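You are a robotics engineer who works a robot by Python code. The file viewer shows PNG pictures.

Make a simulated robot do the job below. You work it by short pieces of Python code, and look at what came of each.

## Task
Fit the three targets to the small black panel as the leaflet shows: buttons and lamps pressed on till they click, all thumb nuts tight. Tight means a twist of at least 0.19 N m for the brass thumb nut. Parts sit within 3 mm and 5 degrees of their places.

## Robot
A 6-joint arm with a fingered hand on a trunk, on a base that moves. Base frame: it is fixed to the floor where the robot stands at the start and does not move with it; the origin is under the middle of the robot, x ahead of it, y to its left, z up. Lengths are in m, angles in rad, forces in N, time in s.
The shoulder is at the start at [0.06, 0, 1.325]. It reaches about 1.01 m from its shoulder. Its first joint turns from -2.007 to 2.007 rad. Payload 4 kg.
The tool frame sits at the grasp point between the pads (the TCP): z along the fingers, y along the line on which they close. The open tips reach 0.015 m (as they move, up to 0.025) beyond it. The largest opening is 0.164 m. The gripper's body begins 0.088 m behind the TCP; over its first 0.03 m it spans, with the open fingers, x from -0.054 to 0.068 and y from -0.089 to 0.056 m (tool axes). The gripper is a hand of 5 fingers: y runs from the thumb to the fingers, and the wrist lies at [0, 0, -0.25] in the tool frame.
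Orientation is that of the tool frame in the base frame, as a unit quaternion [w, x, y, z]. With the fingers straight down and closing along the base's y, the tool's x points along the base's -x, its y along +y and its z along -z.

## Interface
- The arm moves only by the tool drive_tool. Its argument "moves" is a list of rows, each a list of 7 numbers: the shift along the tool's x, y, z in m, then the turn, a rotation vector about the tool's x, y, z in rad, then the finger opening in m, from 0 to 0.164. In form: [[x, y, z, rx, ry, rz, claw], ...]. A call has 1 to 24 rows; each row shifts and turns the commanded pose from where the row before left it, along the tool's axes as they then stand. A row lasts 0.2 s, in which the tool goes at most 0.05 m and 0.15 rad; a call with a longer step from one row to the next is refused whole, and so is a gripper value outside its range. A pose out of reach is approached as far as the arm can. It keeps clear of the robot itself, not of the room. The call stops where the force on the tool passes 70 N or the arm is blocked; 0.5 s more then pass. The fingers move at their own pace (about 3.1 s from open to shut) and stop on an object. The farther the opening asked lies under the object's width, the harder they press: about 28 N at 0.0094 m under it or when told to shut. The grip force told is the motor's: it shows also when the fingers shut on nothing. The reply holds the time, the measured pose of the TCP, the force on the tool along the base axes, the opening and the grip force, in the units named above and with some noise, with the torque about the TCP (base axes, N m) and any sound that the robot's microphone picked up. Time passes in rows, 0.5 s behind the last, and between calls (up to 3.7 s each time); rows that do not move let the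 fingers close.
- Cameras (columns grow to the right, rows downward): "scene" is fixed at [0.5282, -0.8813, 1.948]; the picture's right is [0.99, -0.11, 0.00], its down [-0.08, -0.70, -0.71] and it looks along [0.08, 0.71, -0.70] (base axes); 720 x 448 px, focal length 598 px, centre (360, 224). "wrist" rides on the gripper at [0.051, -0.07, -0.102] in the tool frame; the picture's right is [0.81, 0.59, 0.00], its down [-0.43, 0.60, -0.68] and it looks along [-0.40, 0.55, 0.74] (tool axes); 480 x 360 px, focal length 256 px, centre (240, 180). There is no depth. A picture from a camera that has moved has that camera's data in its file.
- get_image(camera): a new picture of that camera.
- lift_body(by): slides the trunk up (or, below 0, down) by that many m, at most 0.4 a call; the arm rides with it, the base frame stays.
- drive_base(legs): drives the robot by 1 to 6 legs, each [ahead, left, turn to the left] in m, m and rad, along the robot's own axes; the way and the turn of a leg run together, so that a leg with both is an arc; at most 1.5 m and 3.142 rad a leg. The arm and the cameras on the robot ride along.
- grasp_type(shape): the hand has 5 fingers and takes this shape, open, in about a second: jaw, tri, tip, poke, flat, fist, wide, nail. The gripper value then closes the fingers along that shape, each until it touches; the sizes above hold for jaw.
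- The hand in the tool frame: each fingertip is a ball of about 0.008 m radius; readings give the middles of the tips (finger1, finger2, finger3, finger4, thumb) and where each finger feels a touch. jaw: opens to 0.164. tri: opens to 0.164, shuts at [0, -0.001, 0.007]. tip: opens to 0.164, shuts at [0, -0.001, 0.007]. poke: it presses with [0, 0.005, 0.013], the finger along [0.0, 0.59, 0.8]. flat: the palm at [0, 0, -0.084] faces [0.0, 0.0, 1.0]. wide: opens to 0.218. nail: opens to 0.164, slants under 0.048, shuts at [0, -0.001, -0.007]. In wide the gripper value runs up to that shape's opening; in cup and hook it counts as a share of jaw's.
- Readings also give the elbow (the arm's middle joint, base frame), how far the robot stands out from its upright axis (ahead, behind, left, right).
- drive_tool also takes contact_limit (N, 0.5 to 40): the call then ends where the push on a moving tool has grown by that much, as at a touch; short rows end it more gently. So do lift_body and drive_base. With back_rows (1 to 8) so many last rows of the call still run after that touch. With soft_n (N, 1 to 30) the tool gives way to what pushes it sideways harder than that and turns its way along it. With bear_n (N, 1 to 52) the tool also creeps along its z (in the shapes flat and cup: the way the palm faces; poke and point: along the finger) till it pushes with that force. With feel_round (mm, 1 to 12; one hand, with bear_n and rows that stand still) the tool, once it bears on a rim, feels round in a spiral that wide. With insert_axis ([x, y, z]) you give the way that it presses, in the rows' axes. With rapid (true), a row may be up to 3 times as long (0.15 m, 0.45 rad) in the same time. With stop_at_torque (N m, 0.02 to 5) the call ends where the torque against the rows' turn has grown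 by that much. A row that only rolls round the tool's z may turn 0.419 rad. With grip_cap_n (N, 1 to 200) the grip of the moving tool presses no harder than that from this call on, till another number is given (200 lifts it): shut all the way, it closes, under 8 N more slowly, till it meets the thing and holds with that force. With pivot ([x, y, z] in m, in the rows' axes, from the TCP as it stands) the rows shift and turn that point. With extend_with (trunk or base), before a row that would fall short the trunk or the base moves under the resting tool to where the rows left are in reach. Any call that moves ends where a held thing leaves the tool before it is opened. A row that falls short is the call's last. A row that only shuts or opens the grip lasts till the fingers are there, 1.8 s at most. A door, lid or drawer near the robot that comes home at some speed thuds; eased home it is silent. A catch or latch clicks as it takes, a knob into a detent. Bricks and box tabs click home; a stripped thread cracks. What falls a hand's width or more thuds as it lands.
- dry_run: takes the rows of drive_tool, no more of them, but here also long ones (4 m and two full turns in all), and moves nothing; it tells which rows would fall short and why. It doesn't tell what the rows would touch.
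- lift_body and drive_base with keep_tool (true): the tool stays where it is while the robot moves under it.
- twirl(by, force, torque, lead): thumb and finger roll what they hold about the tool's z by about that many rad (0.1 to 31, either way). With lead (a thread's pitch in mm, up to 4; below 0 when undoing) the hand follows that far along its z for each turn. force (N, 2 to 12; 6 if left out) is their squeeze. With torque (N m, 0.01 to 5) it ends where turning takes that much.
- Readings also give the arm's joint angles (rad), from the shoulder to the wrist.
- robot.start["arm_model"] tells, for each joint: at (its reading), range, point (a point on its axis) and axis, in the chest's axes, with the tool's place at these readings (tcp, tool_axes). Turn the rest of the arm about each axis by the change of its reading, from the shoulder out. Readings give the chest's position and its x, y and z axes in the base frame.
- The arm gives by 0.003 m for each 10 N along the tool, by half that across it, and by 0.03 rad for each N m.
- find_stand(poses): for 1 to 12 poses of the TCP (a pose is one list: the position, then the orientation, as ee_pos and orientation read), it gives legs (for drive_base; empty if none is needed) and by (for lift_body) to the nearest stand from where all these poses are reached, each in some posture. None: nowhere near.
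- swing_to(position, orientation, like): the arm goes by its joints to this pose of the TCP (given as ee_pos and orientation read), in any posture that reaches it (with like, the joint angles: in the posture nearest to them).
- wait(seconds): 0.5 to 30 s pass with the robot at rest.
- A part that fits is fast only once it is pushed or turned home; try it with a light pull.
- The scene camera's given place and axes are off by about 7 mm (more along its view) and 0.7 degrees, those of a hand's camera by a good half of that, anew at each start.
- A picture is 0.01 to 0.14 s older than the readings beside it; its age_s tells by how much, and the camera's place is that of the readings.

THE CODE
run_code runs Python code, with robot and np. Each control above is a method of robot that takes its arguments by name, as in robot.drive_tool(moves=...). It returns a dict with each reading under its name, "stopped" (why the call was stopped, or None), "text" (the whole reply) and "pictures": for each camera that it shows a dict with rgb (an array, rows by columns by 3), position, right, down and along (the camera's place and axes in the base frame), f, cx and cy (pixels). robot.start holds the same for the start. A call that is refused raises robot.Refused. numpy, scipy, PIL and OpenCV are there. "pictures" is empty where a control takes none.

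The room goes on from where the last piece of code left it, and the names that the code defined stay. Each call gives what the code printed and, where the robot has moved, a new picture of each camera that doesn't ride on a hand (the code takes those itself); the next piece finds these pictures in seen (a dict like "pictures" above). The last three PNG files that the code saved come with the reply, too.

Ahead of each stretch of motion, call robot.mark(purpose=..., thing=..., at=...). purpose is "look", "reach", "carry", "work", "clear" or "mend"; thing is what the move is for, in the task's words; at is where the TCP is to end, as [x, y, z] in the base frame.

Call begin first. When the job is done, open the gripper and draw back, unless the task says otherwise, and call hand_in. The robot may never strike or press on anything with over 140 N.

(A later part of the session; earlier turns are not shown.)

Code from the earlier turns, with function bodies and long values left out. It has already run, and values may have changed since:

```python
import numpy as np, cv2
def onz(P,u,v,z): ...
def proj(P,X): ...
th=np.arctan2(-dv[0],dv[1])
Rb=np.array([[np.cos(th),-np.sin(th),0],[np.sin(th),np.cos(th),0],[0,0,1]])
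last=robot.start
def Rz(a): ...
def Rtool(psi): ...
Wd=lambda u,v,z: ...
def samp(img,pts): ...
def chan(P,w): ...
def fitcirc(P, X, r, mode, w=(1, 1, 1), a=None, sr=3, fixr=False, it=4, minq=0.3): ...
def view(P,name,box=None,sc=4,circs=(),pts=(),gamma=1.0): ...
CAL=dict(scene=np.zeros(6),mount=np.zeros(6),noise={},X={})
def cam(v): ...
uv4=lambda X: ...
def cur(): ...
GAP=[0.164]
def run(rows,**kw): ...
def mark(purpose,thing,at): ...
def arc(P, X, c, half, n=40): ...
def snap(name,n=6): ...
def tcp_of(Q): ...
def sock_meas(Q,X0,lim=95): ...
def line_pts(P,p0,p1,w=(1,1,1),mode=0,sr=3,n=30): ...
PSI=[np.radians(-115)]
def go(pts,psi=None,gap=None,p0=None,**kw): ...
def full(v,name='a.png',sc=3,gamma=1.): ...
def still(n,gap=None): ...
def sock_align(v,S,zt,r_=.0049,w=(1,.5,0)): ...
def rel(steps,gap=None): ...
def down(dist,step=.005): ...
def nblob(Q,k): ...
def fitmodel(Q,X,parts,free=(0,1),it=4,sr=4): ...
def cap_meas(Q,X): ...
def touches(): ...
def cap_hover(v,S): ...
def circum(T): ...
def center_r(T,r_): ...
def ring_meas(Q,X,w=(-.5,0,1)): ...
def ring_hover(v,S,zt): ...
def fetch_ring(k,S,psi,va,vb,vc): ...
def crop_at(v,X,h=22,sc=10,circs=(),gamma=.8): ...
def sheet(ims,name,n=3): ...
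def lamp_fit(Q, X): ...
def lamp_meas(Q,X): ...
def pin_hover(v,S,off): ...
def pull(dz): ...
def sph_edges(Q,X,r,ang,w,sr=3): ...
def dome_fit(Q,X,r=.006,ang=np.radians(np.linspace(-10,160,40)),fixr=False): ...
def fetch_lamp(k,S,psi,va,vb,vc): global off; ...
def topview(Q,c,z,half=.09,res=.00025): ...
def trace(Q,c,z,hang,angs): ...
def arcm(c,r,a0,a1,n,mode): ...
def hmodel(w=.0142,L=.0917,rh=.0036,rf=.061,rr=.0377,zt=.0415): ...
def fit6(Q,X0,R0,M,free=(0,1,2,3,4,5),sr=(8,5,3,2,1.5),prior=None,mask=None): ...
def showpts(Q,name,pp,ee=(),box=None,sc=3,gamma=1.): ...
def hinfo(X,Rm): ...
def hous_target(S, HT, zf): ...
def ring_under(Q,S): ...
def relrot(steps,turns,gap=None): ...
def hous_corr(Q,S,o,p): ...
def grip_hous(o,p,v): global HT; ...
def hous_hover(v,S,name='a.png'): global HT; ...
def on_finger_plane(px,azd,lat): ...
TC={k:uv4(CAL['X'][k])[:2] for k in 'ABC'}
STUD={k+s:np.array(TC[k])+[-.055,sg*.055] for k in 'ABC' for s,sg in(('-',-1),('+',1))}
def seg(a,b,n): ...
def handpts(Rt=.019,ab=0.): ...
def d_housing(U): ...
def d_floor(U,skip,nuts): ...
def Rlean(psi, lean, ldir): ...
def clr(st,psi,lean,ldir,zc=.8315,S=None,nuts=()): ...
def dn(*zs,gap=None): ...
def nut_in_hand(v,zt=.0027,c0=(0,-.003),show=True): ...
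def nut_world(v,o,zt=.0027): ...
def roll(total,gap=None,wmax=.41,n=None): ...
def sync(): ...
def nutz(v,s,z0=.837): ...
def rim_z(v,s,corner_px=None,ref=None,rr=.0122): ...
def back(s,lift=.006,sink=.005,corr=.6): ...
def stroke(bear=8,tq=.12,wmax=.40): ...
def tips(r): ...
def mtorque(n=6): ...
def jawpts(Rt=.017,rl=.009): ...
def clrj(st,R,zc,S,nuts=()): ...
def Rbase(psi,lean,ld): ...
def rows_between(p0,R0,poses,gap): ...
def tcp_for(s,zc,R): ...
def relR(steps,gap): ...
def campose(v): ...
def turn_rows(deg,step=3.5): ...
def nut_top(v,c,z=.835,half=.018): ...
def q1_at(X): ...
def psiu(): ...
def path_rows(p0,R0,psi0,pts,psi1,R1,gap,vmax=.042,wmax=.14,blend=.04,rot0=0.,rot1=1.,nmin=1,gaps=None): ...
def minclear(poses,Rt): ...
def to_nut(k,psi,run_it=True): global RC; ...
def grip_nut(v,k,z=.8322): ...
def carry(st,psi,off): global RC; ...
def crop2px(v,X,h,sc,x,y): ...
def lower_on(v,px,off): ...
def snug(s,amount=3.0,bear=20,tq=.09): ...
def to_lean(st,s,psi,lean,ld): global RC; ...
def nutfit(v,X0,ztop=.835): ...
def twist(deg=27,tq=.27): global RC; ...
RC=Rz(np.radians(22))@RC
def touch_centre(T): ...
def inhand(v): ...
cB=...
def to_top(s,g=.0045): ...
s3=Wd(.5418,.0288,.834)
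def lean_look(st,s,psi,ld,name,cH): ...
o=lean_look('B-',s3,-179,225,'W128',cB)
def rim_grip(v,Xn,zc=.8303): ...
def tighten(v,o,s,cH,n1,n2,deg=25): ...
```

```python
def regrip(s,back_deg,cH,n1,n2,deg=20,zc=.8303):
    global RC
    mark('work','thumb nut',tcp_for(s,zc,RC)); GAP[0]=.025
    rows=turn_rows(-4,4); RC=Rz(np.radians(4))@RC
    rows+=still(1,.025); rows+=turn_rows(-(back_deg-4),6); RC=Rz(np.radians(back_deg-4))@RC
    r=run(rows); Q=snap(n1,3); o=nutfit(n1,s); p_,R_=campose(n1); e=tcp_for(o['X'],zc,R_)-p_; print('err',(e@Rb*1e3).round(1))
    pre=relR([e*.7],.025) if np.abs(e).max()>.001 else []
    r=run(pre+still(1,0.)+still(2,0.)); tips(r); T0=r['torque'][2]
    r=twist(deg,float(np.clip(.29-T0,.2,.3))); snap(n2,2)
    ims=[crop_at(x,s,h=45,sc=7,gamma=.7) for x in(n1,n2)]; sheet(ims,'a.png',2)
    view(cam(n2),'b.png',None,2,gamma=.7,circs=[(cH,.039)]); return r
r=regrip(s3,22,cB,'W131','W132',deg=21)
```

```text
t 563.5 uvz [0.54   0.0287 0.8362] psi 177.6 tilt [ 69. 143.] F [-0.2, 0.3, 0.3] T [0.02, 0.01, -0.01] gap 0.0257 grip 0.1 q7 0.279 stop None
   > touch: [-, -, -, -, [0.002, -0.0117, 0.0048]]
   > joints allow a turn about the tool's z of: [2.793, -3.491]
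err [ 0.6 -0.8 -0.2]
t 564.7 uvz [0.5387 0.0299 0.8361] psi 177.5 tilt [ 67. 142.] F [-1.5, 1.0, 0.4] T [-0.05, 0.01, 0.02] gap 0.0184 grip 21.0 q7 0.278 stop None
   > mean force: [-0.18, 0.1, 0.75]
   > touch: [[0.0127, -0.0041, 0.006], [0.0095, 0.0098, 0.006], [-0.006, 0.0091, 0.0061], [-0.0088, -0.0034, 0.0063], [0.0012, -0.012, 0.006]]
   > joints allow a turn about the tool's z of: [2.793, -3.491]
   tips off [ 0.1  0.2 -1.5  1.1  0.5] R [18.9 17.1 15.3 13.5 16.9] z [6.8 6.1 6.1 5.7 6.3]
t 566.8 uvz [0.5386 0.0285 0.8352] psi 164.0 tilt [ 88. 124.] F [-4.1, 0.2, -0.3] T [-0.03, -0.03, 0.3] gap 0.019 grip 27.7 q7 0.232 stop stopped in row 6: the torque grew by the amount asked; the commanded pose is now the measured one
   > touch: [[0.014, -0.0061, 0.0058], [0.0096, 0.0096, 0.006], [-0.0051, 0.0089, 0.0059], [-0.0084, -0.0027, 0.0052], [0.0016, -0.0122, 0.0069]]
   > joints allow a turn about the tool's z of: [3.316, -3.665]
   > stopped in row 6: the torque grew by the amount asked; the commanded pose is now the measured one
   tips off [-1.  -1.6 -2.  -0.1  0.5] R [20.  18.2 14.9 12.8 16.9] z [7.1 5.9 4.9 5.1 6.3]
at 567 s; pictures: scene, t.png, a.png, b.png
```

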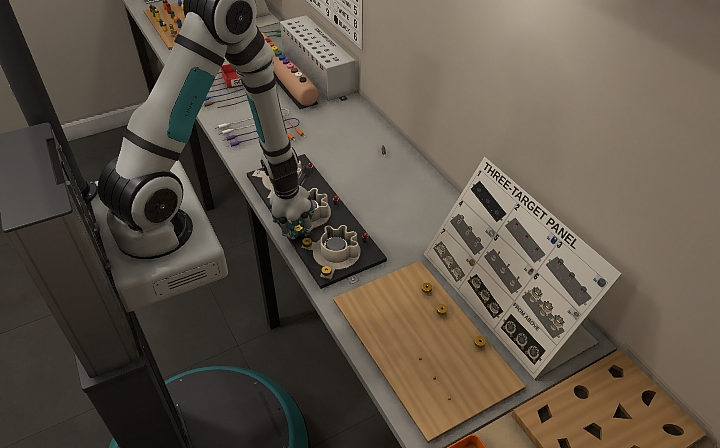

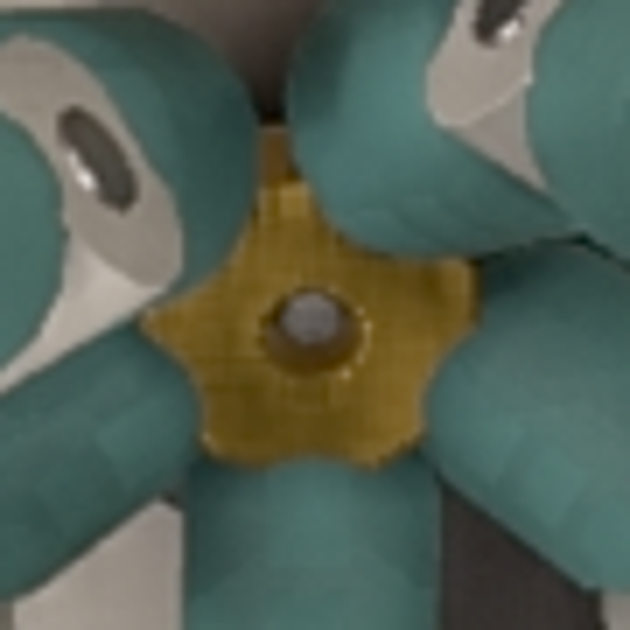

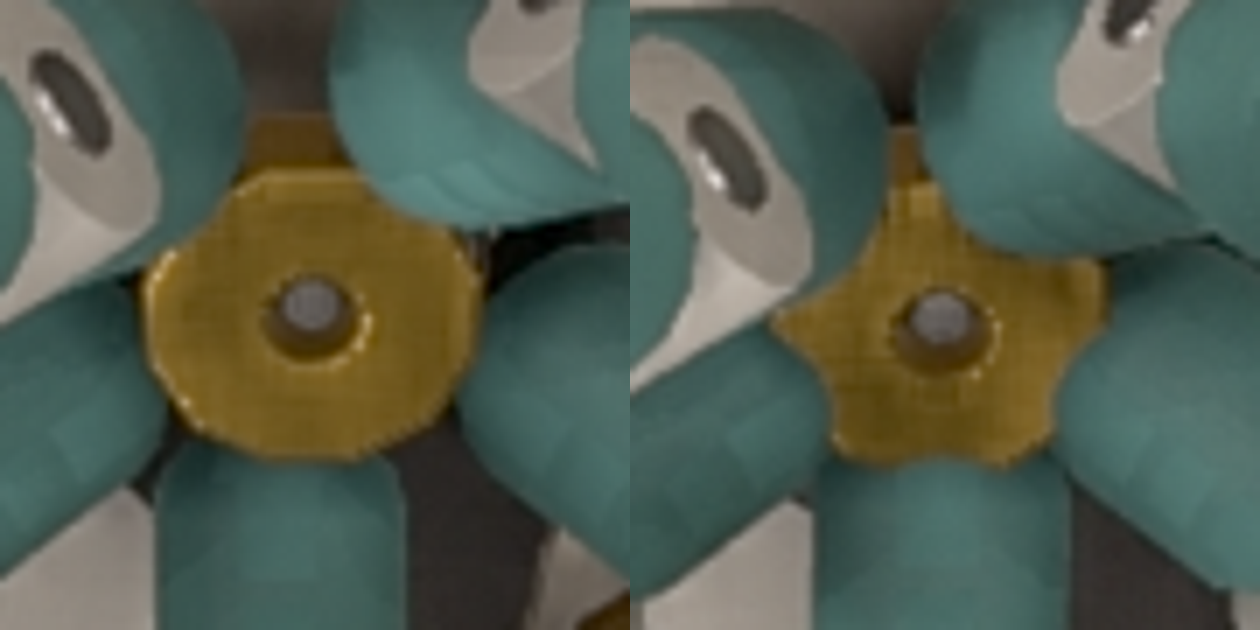

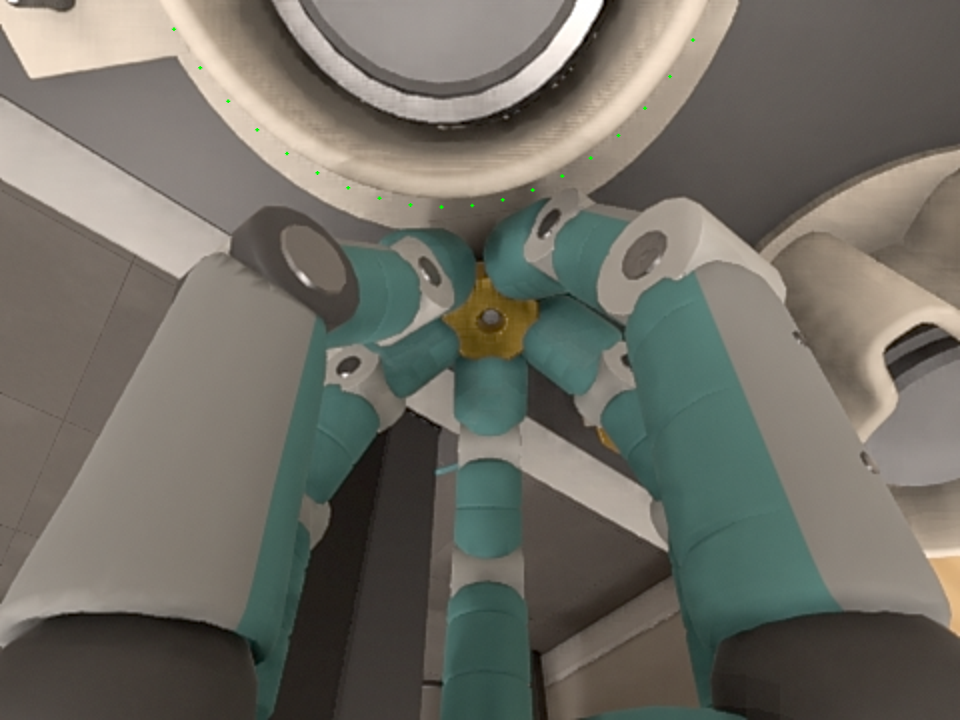

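```python
def to_nut(k,psi):
    global RC
    p,R=cur(); X=CAL['X'][k]; tgt=np.r_[X[:2],.832]; ps=np.radians(psi)
    rows,poses=path_rows(p,R,psiu(),[p+[0,0,.066],tgt+[0,0,.07],tgt+[0,0,.016]],ps,Rtool(ps),.04,rot0=.025,rot1=.0,gaps=(.026,.05),blend=.05)
    rows=rows+dn(.005,.004,.002,gap=.04)
    print(len(rows),'rows; clearance',minclear(poses,.021),'q7 end',-ps-q1_at(X)-1.599)
    mark('clear','thumb nut',p+[0,0,.03]); r=run(still(1,.026))
    mark('reach','thumb nut',tgt); r=run(rows); PSI[0]=ps; RC=Rtool(ps); return r
def fetch_look(k,psi,name):
    r=to_nut(k,psi); Q=snap(name,4); Q=cam(name); X=CAL['X'][k]
    o=fitcirc(Q,X,.0033,-1,sr=4); print(uv4(o['X']),uv4(X),o['r'],o['rms'],o['n'])
    view(Q,'a.png',None,2,circs=[(o['X'],.012),(o['X'],.0033)],gamma=.8)
fetch_look('n4',-60,'W133')
```

```text
23 rows; clearance 4.9 q7 end -0.8584062295368993
t 567.9 uvz [0.5391 0.0283 0.8362] psi 163.5 tilt [ 88. 123.] F [-1.3, -0.8, -1.1] T [0.0, -0.01, 0.02] gap 0.0269 grip 0.1 q7 0.237 stop None
   > mean force: [-2.24, -0.22, -0.1]
   > touch: [-, -, -, -, [0.0022, -0.0126, 0.005]]
   > joints allow a turn about the tool's z of: [3.316, -3.665]
t 573.2 uvz [ 0.7292 -0.3002  0.8381] psi -60.4 tilt [-3.  3.] F [0.2, -0.3, -0.5] T [-0.02, 0.01, -0.01] gap 0.04 grip 0.0 q7 -0.866 stop None
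   > joints allow a turn about the tool's z of: [3.84, -2.094]
[ 0.7313 -0.2968  0.8288] [ 0.7313 -0.2961  0.8288] 0.0031169308648388936 0.09990148882145364 72
at 573 s; pictures: scene, a.png
```

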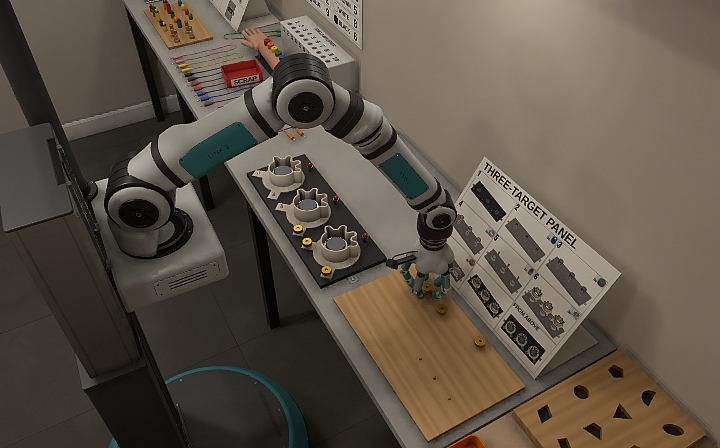

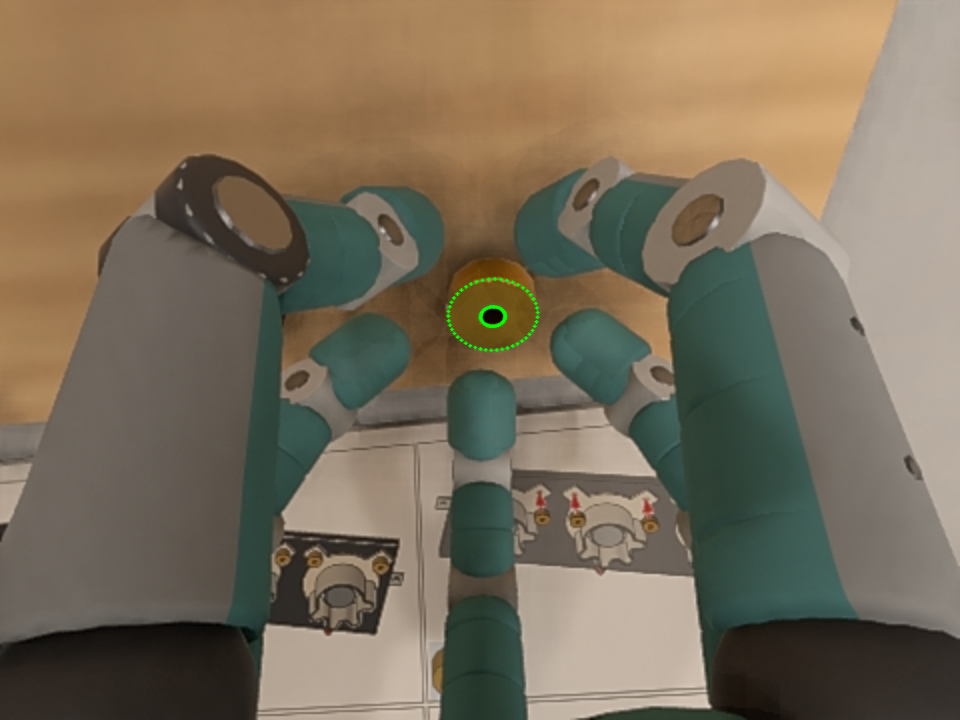

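```python
def grip_carry(v,k,st,psi,n1,n2,cH):
    r=grip_nut(v,k,z=.8317); T1=touches(); snap(n1,3)
    if not(r['finger_gap']>.015 and len(T1)>=4): return None,None
    off=inhand(n1); s=carry(st,psi,off)
    Q=snap(n2); Q=cam(n2); off=inhand(n2); print(off)
    view(Q,'a.png',None,2,circs=[(s,.002),(s-[0,0,.0127],.003),(cH,.039)],gamma=.8)
    crop_at(n2,s,h=22,sc=16,circs=[(s,.002),(s-[0,0,.0127],.003,(255,0,0))]); return s,off
s4,off=grip_carry('W133','n4','B+',78,'W134','W135',cB)
```

```text
corr [ 2.8  2.4 -5.5] fit 0.09990148882145364 72
t 575.3 uvz [ 0.732  -0.2953  0.8316] psi -60.4 tilt [-3.  5.] F [-0.1, 0.0, 0.0] T [0.0, -0.01, -0.04] gap 0.0188 grip 6.5 q7 -0.859 stop None
   > mean force: [-0.12, -0.1, 0.43]
   > touch: [[0.0125, -0.0028, 0.0062], [0.006, 0.01, 0.0066], [-0.0071, 0.0112, 0.0065], [-0.0112, -0.005, 0.0059], [-0.0009, -0.0107, 0.0064]]
   > joints allow a turn about the tool's z of: [3.84, -2.094]
   tips off [-1.  -0.2  0.  -0.8 -0.1] R [17.9 17.4 17.8 17.7 16.8] z [6.5 6.1 6.1 6.2 6.7]
cam [-1.1  0.5] touch [-0.2  0.7]
20 rows; clearance 20.9 q7 end -2.3169126814218366
t 580.3 uvz [0.5432 0.1393 0.8805] psi 77.5 tilt [-0.  3.] F [-0.2, -1.3, -0.3] T [0.01, -0.02, 0.0] gap 0.019 grip 8.9 q7 -2.32 stop None
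   > touch: [[0.0116, -0.0034, 0.0065], [0.0064, 0.0095, 0.0064], [-0.0063, 0.0105, 0.0061], [-0.0115, -0.0048, 0.0063], [-0.0008, -0.0113, 0.007]]
   > joints allow a turn about the tool's z of: [5.236, -0.698]
   tips off [-0.2 -0.6 -1.3 -0.8 -0.5] R [17.5 17.7 17.7 17.7 15.7] z [5.7 5.4 5.8 6.2 6.8]
cam [-0.7  0.9] touch [-0.3  0.1]
[-0.00048926  0.00053737]
at 580 s; pictures: scene, a.png, t.png
```

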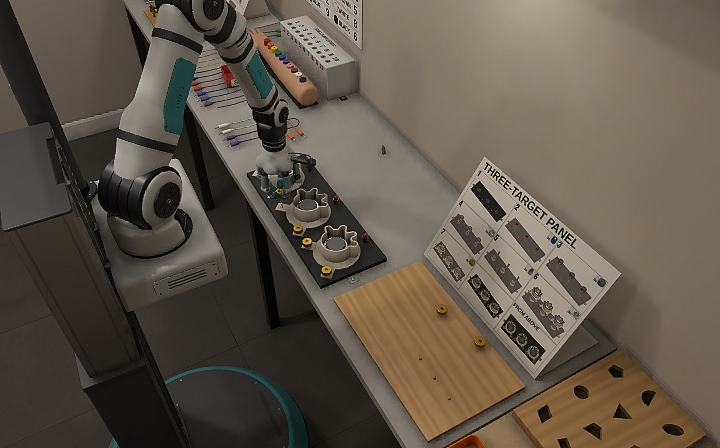

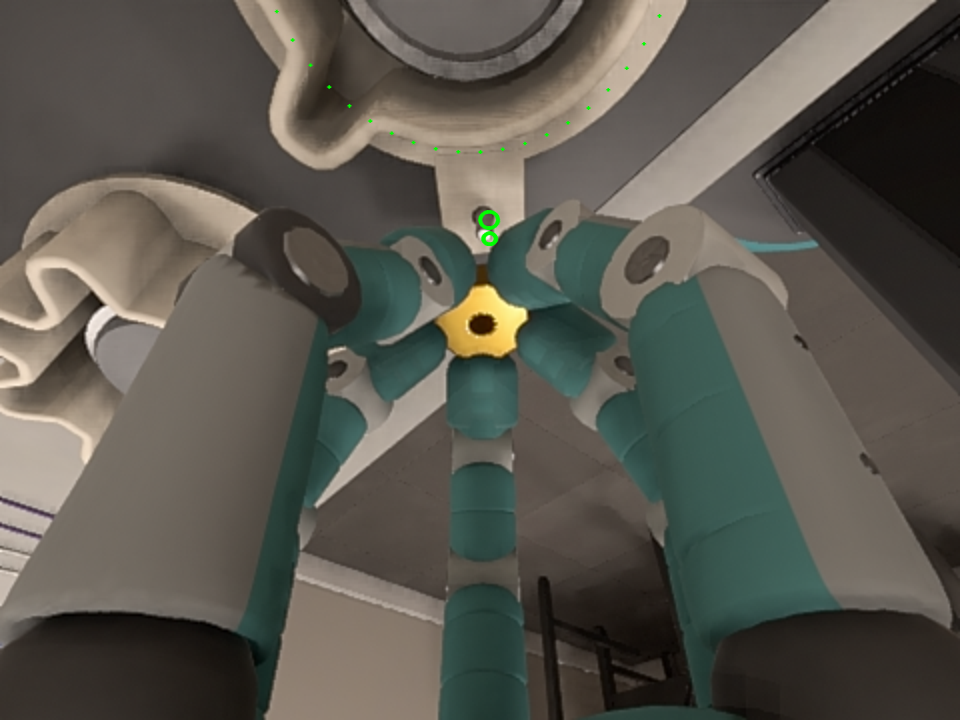

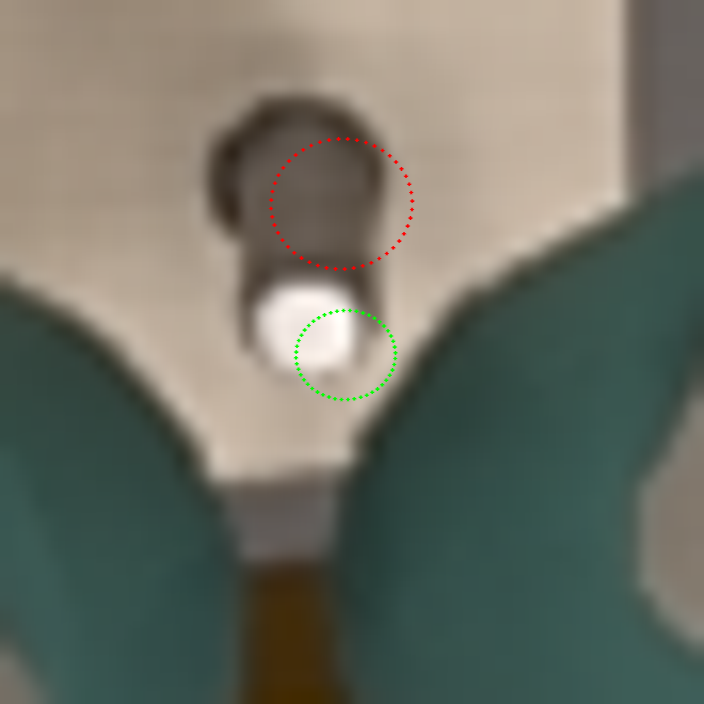

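```python
px=crop2px('W135',s4,22,16,309,329)
r=lower_on('W135',px,off)
Q=snap('W136',3); Q=cam('W136')
crop_at('W136',s4,h=45,sc=8,circs=[(s4,.002)])
print('stud in readings',uv4(cur()[0]+Rtool(PSI[0])@np.r_[off,0]),STUD['B+'])
```

```text
stud [0.5432 0.1382 0.834 ] corr mm [ 0.2 -1.5  0. ]
t 583.1 uvz [0.5438 0.1387 0.8496] psi 77.5 tilt [-0.  3.] F [0.9, 0.3, 0.5] T [-0.03, -0.02, 0.02] gap 0.0183 grip 10.3 q7 -2.323 stop stopped in row 12: the force on the tool changed by as much as was asked; the commanded pose now lies on the row's line, as far along as the tool got
   > touch: [[0.0118, -0.0026, 0.0056], [0.0073, 0.0098, 0.0066], [-0.0068, 0.011, 0.0061], [-0.0111, -0.0043, 0.0063], [0.0, -0.0116, 0.0065]]
   > joints allow a turn about the tool's z of: [5.236, -0.698]
   > stopped in row 12: the force on the tool changed by as much as was asked; the commanded pose now lies on the row's line, as far along as the tool got
   tips off [-0.2  0.1  1.2 -0.8 -0.5] R [17.5 16.8 18.1 17.7 15.7] z [5.7 5.4 6.5 6.2 6.8]
stud in readings [0.5434 0.1393 0.8496] [0.5413 0.1381]
at 583 s; pictures: scene, t.png
```

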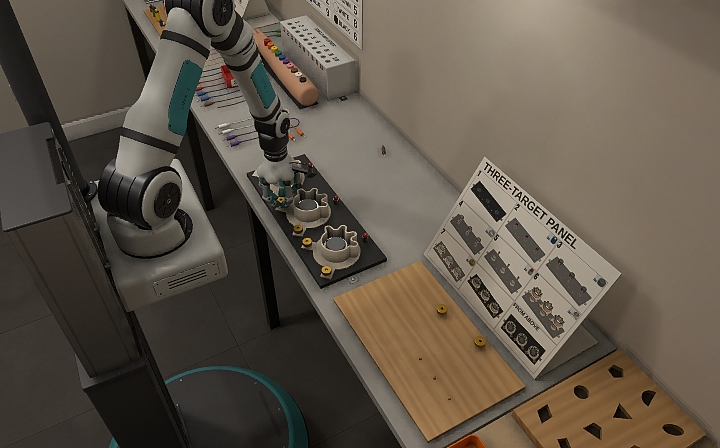

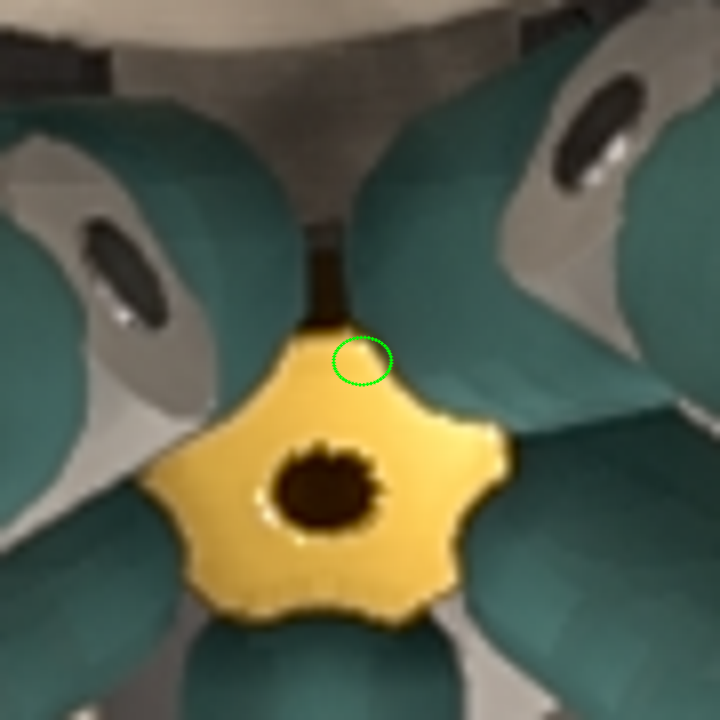

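```python
def rimfit(v,cH,a0,a1,r=.0377):
    Q=cam(v); a=np.radians(np.arange(a0,a1,2.))+th
    o=fitcirc(Q,cH,r,2,a=a,sr=6,fixr=True,it=5); return o
def ringfit(v,cH,a0,a1,z,r,mode):
    Q=cam(v); a=np.radians(np.arange(a0,a1,2.))+th
    return fitcirc(Q,np.r_[cH[:2],z],r,mode,a=a,sr=5,fixr=True,it=5)
ims=[]
for v in('W135','W136'):
    o=rimfit(v,cB,108,195); print(v,uv4(o['X']),o['rms'],o['n'])
    ims.append(view(cam(v),'t.png',(80,0,400,200),3,gamma=.8,circs=[(o['X'],.0377)]))
    if v=='W135': oa=o
    else: ob=o
sheet(ims,'a.png',1)
S_=onz(cam('W135'),*px,.834)+(ob['X']-oa['X']); p_,R_=campose('W136'); N=p_+R_@np.r_[off,.015]
print('stud',uv4(S_),'nut',uv4(N),'err',((S_-N)@Rb*1e3).round(1))
o1=nut_in_hand('W136',zt=.003,c0=(0,0)); print(o1['X'])
```

```text
W135 [0.5983 0.0865 0.8635] 0.4650270526605908 36
W136 [0.5949 0.0833 0.8635] 0.19775005456497055 34
stud [0.5398 0.1351 0.834 ] nut [0.5428 0.1399 0.8355] err [-3.  -4.8 -1.5]
[-0.00103908  0.00075788  0.003     ]
at 583 s; pictures: t.png, a.png
```

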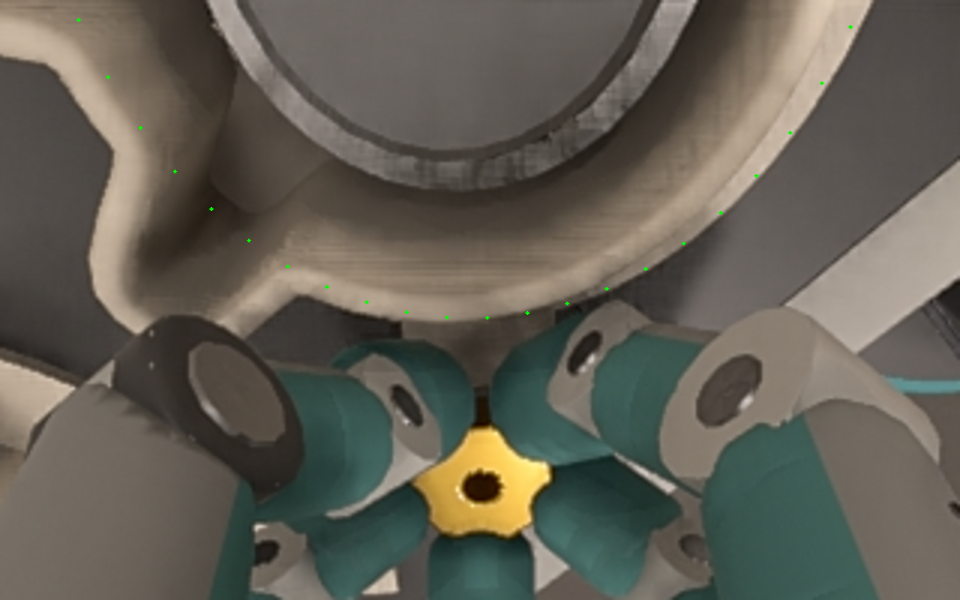

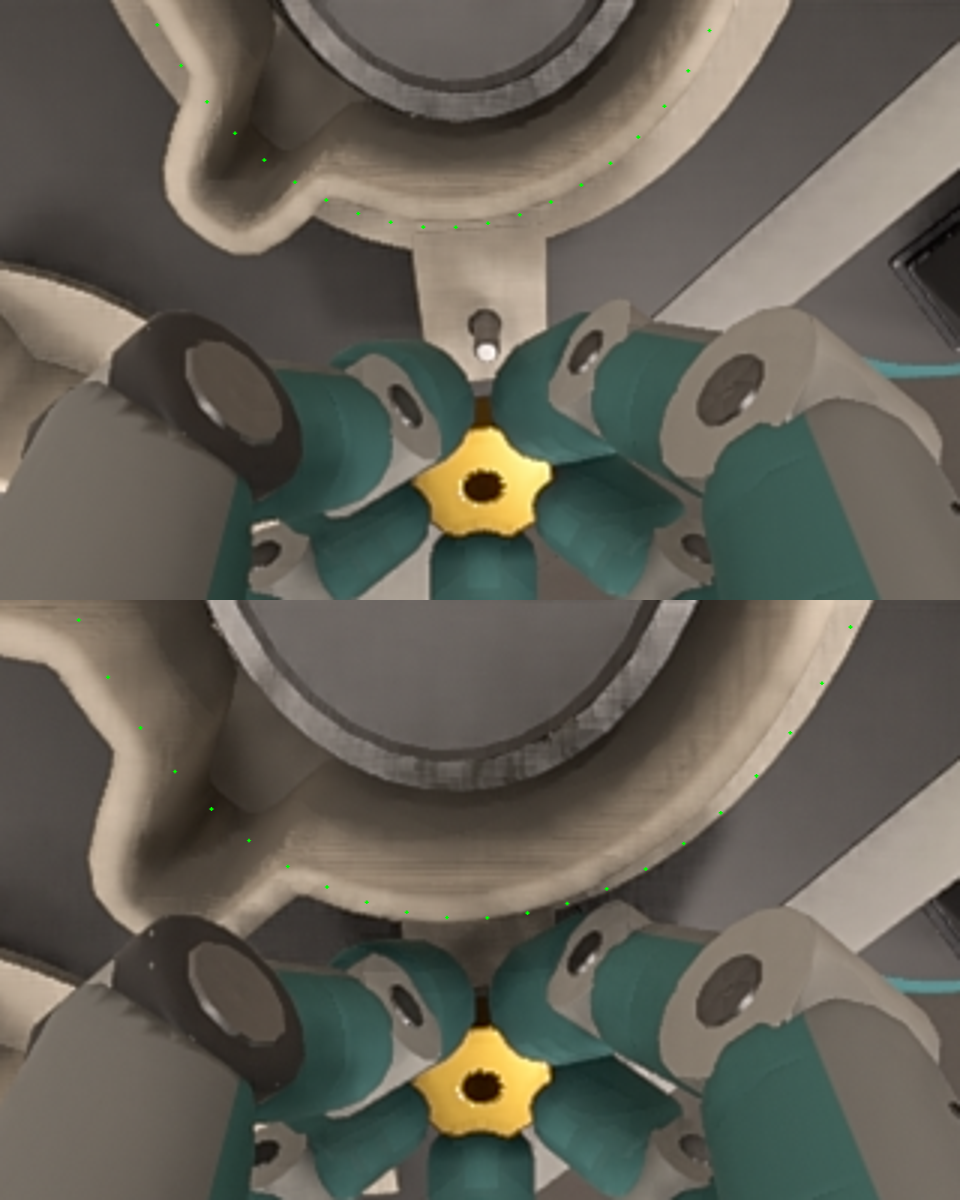

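```python
from scipy.ndimage import gaussian_filter
def match(va,vb,pts,span=.004):
    A,B=cam(va),cam(vb); ga=gaussian_filter(chan(A,(1,1,1)),.6); gb=gaussian_filter(chan(B,(1,1,1)),.8)
    pa=proj(A,pts); ia=samp(ga,pa); best=[]
    def ncc(d):
        pb=proj(B,pts+np.r_[d,0]); ok=(pb[:,1]>1)&(pa[:,1]>1); return -np.corrcoef(ia[ok],samp(gb,pb)[ok])[0,1]
    g=np.arange(-span,span+1e-6,.0005); c=min((ncc(np.array([x,y])),x,y) for x in g for y in g)
    from scipy.optimize import minimize
    o=minimize(lambda d:ncc(d*1e-3),[c[1]*1e3,c[2]*1e3],method='Nelder-Mead'); return np.r_[o.x*1e-3,0],-o.fun
def ann(c,z,r0,r1,a0,a1):
    return np.array([Wd(c[0]+r*np.cos(a),c[1]+r*np.sin(a),z) for r in np.arange(r0,r1,.0004) for a in np.radians(np.arange(a0,a1,1.5))])
res={}
for nm,P in[('ring',ann(TC['B'],.842,.0235,.031,90,185)),('button',ann(TC['B'],.8465,.018,.0235,95,180)),('toe',ann(TC['B'],.8635,.034,.05,60,112)),('rim',ann(TC['B'],.8635,.034,.0395,108,190))]:
    d,q=match('W135','W136',P); res[nm]=d; print(nm,(d@Rb*1e3).round(2),round(q,3))
Qa,Qb=cam('W135'),cam('W136')
c3=lambda x,y:(80+x/3,y/3)
la,ra=onz(Qa,*c3(412,252),.8213),onz(Qa,*c3(547,243),.8213); lb,rb=onz(Qb,*c3(402,326),.8213),onz(Qb,*c3(555,320),.8213)
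print('tab mid',uv4((la+ra)/2),uv4((lb+rb)/2))
S0=onz(Qa,*px,.834); p_,R_=campose('W136'); N=p_+R_@np.r_[off,.015]
for nm,d in res.items(): print(nm,'err',((S0+d-N)@Rb*1e3).round(1))
```

```text
ring [-0.95  1.28  0.  ] 0.838
button [-1.02  1.38  0.  ] 0.927
toe [-0.6 -0.4  0. ] 0.882
rim [0.01 1.14 0.  ] 0.698
tab mid [0.5559 0.1261 0.8213] [0.5546 0.1277 0.8213]
ring err [-0.6 -0.4 -1.5]
button err [-0.6 -0.3 -1.5]
toe err [-0.2 -2.1 -1.5]
rim err [ 0.4 -0.6 -1.5]
at 583 s; pictures: none, as the robot has not moved
```

```python
c=Rb@np.array([-.0009,-.0013,0])
r=run(rel([c*.5+[0,0,-.0003],c*.5+[0,0,-.0005]]+[[0,0,-.0015]]*7),contact_limit=5); tips(r)
print('stud in readings',uv4(cur()[0]+Rtool(PSI[0])@np.r_[off,0]),STUD['B+'])
```

```text
t 585.5 uvz [0.5428 0.1378 0.8419] psi 77.5 tilt [-1.  6.] F [-2.4, 3.4, -3.2] T [0.04, 0.02, 0.0] gap 0.0183 grip 9.9 q7 -2.33 stop stopped in row 9: the force on the tool changed by as much as was asked; the commanded pose now lies on the row's line, as far along as the tool got
   > touch: [[0.0108, -0.002, 0.0061], [0.0057, 0.0096, 0.0061], [-0.0071, 0.0116, 0.0068], [-0.012, -0.0046, 0.006], [-0.0009, -0.0099, 0.0071]]
   > joints allow a turn about the tool's z of: [5.236, -0.698]
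   > stopped in row 9: the force on the tool changed by as much as was asked; the commanded pose now lies on the row's line, as far along as the tool got
   tips off [ 0.4  0.1 -0.1 -0.8 -0.5] R [16.9 16.8 19.7 17.7 15.7] z [6.6 5.4 7.  6.2 6.8]
stud in readings [0.5424 0.1384 0.8419] [0.5413 0.1381]
at 585 s; pictures: scene
```

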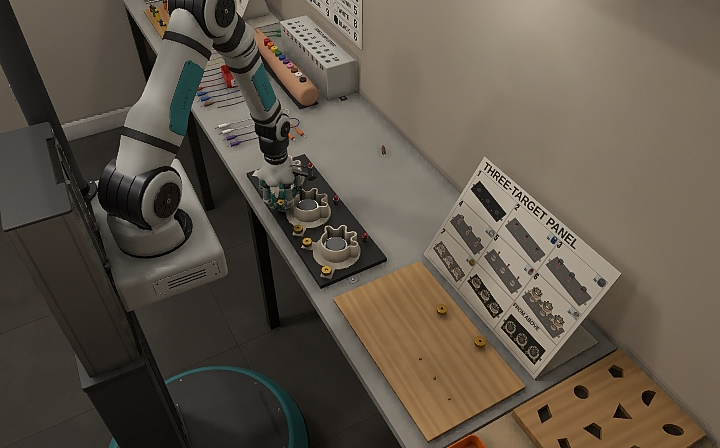

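```python
def to_top(s,g=.0045):
    p=cur()[0]; mark('work','thumb nut',np.r_[s[:2],.8485]); q7=last['joint angles'][6]
    c=np.r_[(s-p)[:2],0]; h=.8565-p[2]
    rows=still(1,.025)+rel([[0,0,h*.3],c*.5+[0,0,h*.42],c*.5+[0,0,h*.28]],gap=.025)+still(1,g)
    if q7>-2.65: rows+=roll(-2.82-q7,gap=g)
    rows+=rel([[0,0,-.0035],[0,0,-.003]],gap=g)
    r=run(rows,grip_cap_n=200); tips(r); return r
def spin(s):
    to_top(s); r=stroke(bear=9,tq=.16)
    for i in range(2):
        if r['stopped']: return r
        back(s); r=stroke(bear=9,tq=.16)
    return r
s4=Wd(.5417,.1394,.834)
r=spin(s4)
snap('W137',3); view(cam('W137'),'a.png',None,2,gamma=.7,circs=[(cB,.039)])
```

```text
t 590.2 uvz [0.5428 0.1386 0.8511] psi 105.6 tilt [-4.  2.] F [-1.3, -0.6, 2.4] T [0.04, 0.0, -0.01] gap 0.0069 grip 6.4 q7 -2.812 stop None
   > joints allow a turn about the tool's z of: [5.76, -0.175]
   tips off [ 0.1  0.6  0.1  0.1 -0.7] R [10.5  8.8 10.2  9.7  9.2] z [5.3 4.5 6.  6.7 5.8]
t 595.0 uvz [0.5414 0.1387 0.8503] psi 143.0 tilt [ 2. -0.] F [-1.5, -1.2, 7.9] T [0.0, 0.05, 0.01] gap 0.0064 grip 5.5 q7 2.831 stop None
   > joints allow a turn about the tool's z of: [0.175, -5.76]
   tips off [ 0.3 -0.4 -0.5 -1.1 -0.7] R [ 9.9  9.8 11.1 10.6  9.2] z [5.9 7.1 5.8 6.7 5.8]
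t 595.8 uvz [0.5425 0.1385 0.8517] psi 143.0 tilt [ 4. -2.] F [0.5, 0.3, 3.6] T [-0.02, -0.01, -0.01] gap 0.0038 grip 0.1 q7 2.84 stop stopped in row 2: the held thing left the tool; the commanded pose is now the measured one
   > touch: [[0.0088, -0.0037, 0.0132], -, -, -, -]
   > joints allow a turn about the tool's z of: [0.175, -5.76]
   > stopped in row 2: the held thing left the tool; the commanded pose is now the measured one
t 596.5 uvz [0.5426 0.1387 0.8512] psi 144.0 tilt [ 4. -4.] F [-0.6, -1.2, 6.6] T [0.01, 0.04, -0.04] gap 0.0043 grip 0.0 q7 2.824 stop None
   > touch: [-, -, -, [-0.0091, -0.0033, 0.0123], -]
   > joints allow a turn about the tool's z of: [0.175, -5.76]
   tips off [-0.4  2.1  0.5 -0.2 -0.4] R [12.8 10.9 13.  13.  11. ] z [5.9 7.5 8.1 7.4 6.5]
t 600.9 uvz [0.5422 0.1388 0.8516] psi 107.5 tilt [ 1. -3.] F [-0.3, 0.0, 2.7] T [0.03, 0.06, 0.0] gap 0.0042 grip 0.2 q7 -2.836 stop None
   > joints allow a turn about the tool's z of: [5.76, -0.175]
t 605.7 uvz [0.5411 0.1387 0.8506] psi 143.8 tilt [ 4. -4.] F [1.3, -2.1, 9.0] T [-0.05, 0.04, 0.04] gap 0.0046 grip 0.1 q7 2.834 stop None
   > touch: [-, -, [-0.0061, 0.0068, 0.0132], -, -]
   > joints allow a turn about the tool's z of: [0.175, -5.76]
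   tips off [-0.6 -0.2 -1.  -0.1 -0.4] R [13.1 11.8 10.9 11.7 11. ] z [7.  6.4 6.9 6.7 6.5]
at 606 s; pictures: scene, a.png
```

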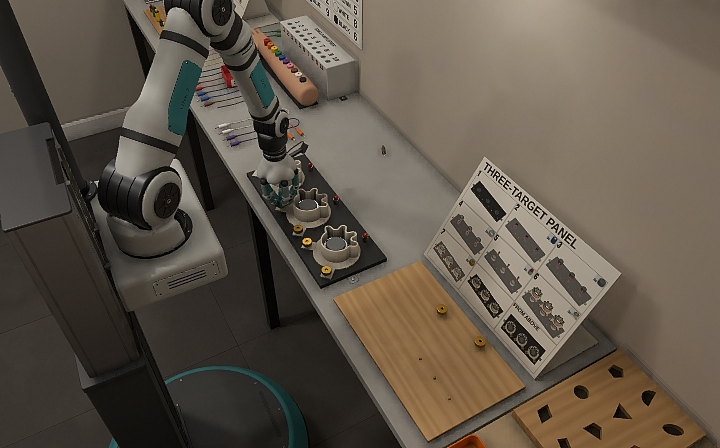

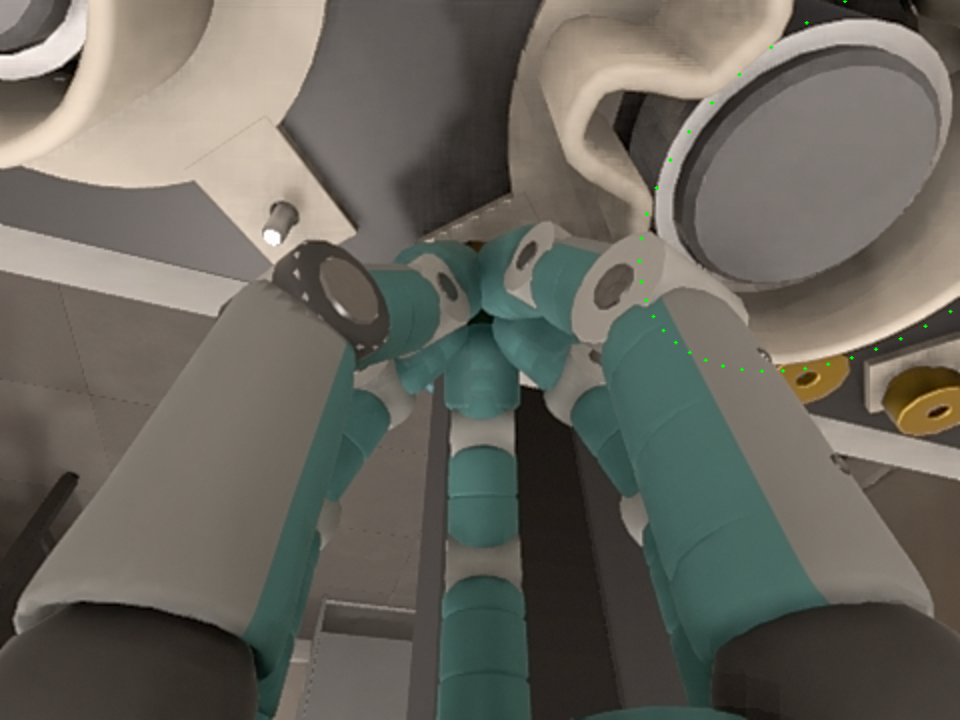

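```python
r=back(s4)
if not r['stopped']: r=stroke(bear=9,tq=.16)
if not r['stopped']: r=back(s4,sink=.009)
if not r['stopped']: r=stroke(bear=27,tq=.10,wmax=.36)
print(np.degrees(psiu()))
```

```text
t 610.1 uvz [0.5418 0.139  0.8508] psi 107.7 tilt [ 2. -1.] F [0.6, -0.5, 7.6] T [-0.04, -0.01, -0.04] gap 0.0046 grip 0.2 q7 -2.838 stop None
   > touch: [-, [0.0052, 0.0074, 0.012], -, -, -]
   > joints allow a turn about the tool's z of: [5.76, -0.175]
t 615.0 uvz [0.5433 0.1399 0.8496] psi 143.6 tilt [6. 3.] F [1.3, 0.0, 8.2] T [0.01, -0.07, 0.01] gap 0.0048 grip 0.1 q7 2.831 stop None
   > touch: [[0.0093, -0.0036, 0.0136], -, -, -, -]
   > joints allow a turn about the tool's z of: [0.175, -5.76]
   tips off [-0.7 -0.2  0.1 -1.1 -0.4] R [11.3 11.8 11.8 11.1 11. ] z [6.9 6.4 7.8 7.1 6.5]
t 619.4 uvz [0.5411 0.14   0.8503] psi 107.5 tilt [ 8. -2.] F [1.1, -2.5, 18.6] T [-0.08, -0.07, -0.01] gap 0.0047 grip 0.0 q7 -2.813 stop None
   > touch: [[0.0087, -0.0036, 0.0138], [0.0058, 0.0089, 0.0151], -, -, -]
   > joints allow a turn about the tool's z of: [5.76, -0.175]
t 623.7 uvz [0.5419 0.1391 0.8507] psi -149.7 tilt [13. -3.] F [-2.1, -1.6, 4.9] T [-0.01, 0.01, 0.0] gap 0.0041 grip 0.2 q7 1.695 stop stopped in row 14: the torque grew by the amount asked; the commanded pose is now the measured one
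   > touch: [[0.0081, -0.0042, 0.0117], -, -, [-0.01, -0.001, 0.0133], -]
   > joints allow a turn about the tool's z of: [1.222, -4.712]
   > stopped in row 14: the torque grew by the amount asked; the commanded pose is now the measured one
   tips off [ 0.4  0.4  0.7  1.6 -0.2] R [11.8 11.1 11.8 12.2 12.3] z [7.1 6.7 7.5 6.8 7.2]
-149.6720644639022
at 624 s; pictures: scene
```

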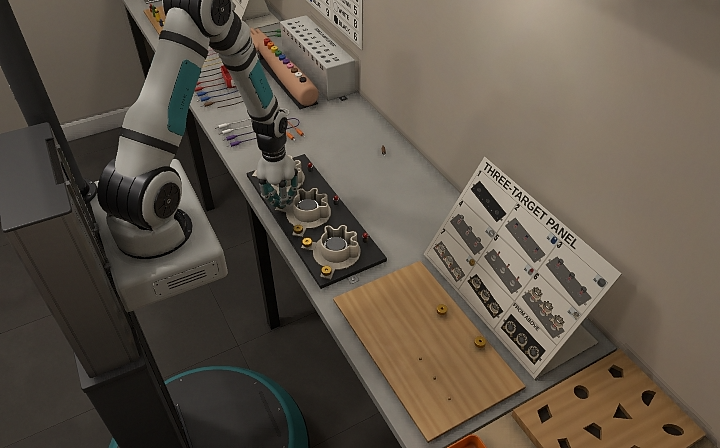

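```python
s4=Wd(.5420,.1388,.834)
o=lean_look('B+',s4,-123.8,140,'W138',cB)
```

```text
t 625.6 uvz [0.5417 0.1394 0.8534] psi -124.1 tilt [147. -44.] F [-0.2, 0.0, 0.3] T [0.02, 0.02, -0.01] gap 0.0282 grip 0.1 q7 1.74 stop None
   > joints allow a turn about the tool's z of: [1.222, -4.712]
   tips off [-0.4  0.4 -0.4 -0.1  0.1] R [21.7 21.7 22.3 21.9 22. ] z [6.8 6.2 6.9 6.3 5.9]
[-0.733, 0.668, 0.0, 2.135, -0.466, 0.34, 1.74]
[0.5415 0.1381 0.835 ] 0.1825301763016317 22
at 626 s; pictures: scene, a.png, t.png
```

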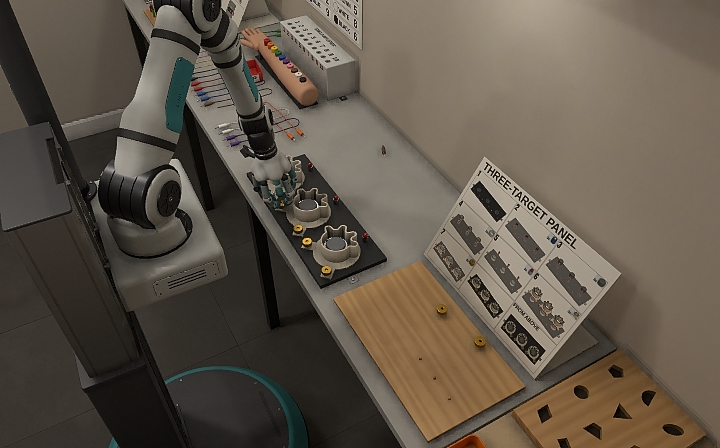

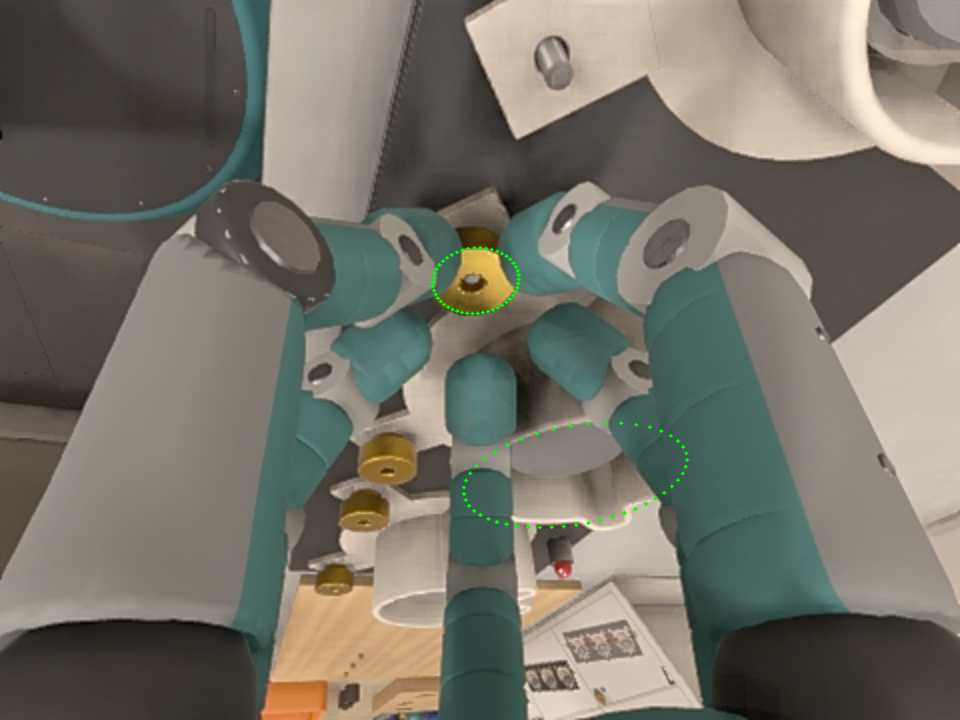

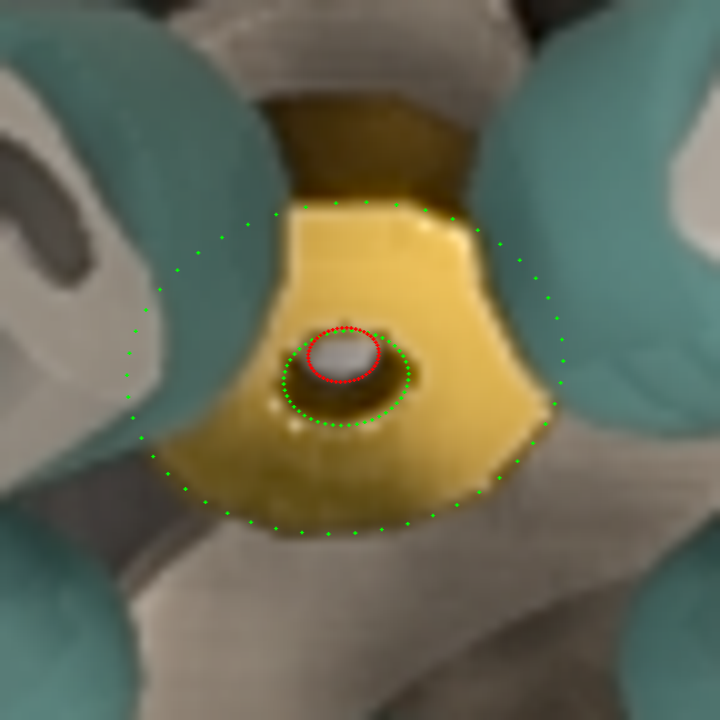

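```python
r=tighten('W138',o,s4,cB,'W139','W140',deg=24)
```

```text
corr [ -1.3  -1.2 -17.1]
t 626.9 uvz [0.5408 0.1407 0.8357] psi -124.3 tilt [146. -43.] F [-1.1, -0.4, 0.9] T [0.0, -0.02, -0.03] gap 0.0282 grip 0.1 q7 1.792 stop None
   > touch: [-, -, [-0.0243, 0.0429, -0.0158], -, -]
   > joints allow a turn about the tool's z of: [1.222, -4.712]
t 629.1 uvz [0.5406 0.14   0.8354] psi -124.2 tilt [143. -42.] F [1.5, 1.2, 0.0] T [0.07, 0.07, -0.01] gap 0.0201 grip 20.9 q7 1.784 stop None
   > mean force: [0.56, 0.91, 0.07]
   > touch: [[0.012, -0.0037, 0.0067], [0.0066, 0.0094, 0.0045], [-0.0073, 0.0088, 0.0056], [-0.0108, -0.0038, 0.0062], [-0.0001, -0.0128, 0.0075]]
   > joints allow a turn about the tool's z of: [1.222, -4.712]
   tips off [ 1.4  0.2  0.3 -1.1  0.2] R [17.5 17.  16.4 16.3 17.2] z [6.1 6.5 5.4 5.7 6.5]
t 632.4 uvz [0.5421 0.1418 0.8363] psi -147.9 tilt [118. -96.] F [-3.1, 1.1, -2.2] T [0.01, 0.09, 0.22] gap 0.0198 grip 27.9 q7 2.082 stop None
   > touch: [[0.0111, -0.0054, 0.0052], [0.009, 0.01, 0.0062], [-0.007, 0.0119, 0.0063], [-0.0093, -0.0051, 0.0051], [0.001, -0.011, 0.0061]]
   > joints allow a turn about the tool's z of: [0.873, -5.061]
   tips off [-1.7 -2.3 -2.5  2.9 -0.1] R [15.5 16.7 16.9 14.4 15.2] z [5.4 6.4 6.5 4.7 5.2]
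at 632 s; pictures: scene, t.png, a.png, b.png
```

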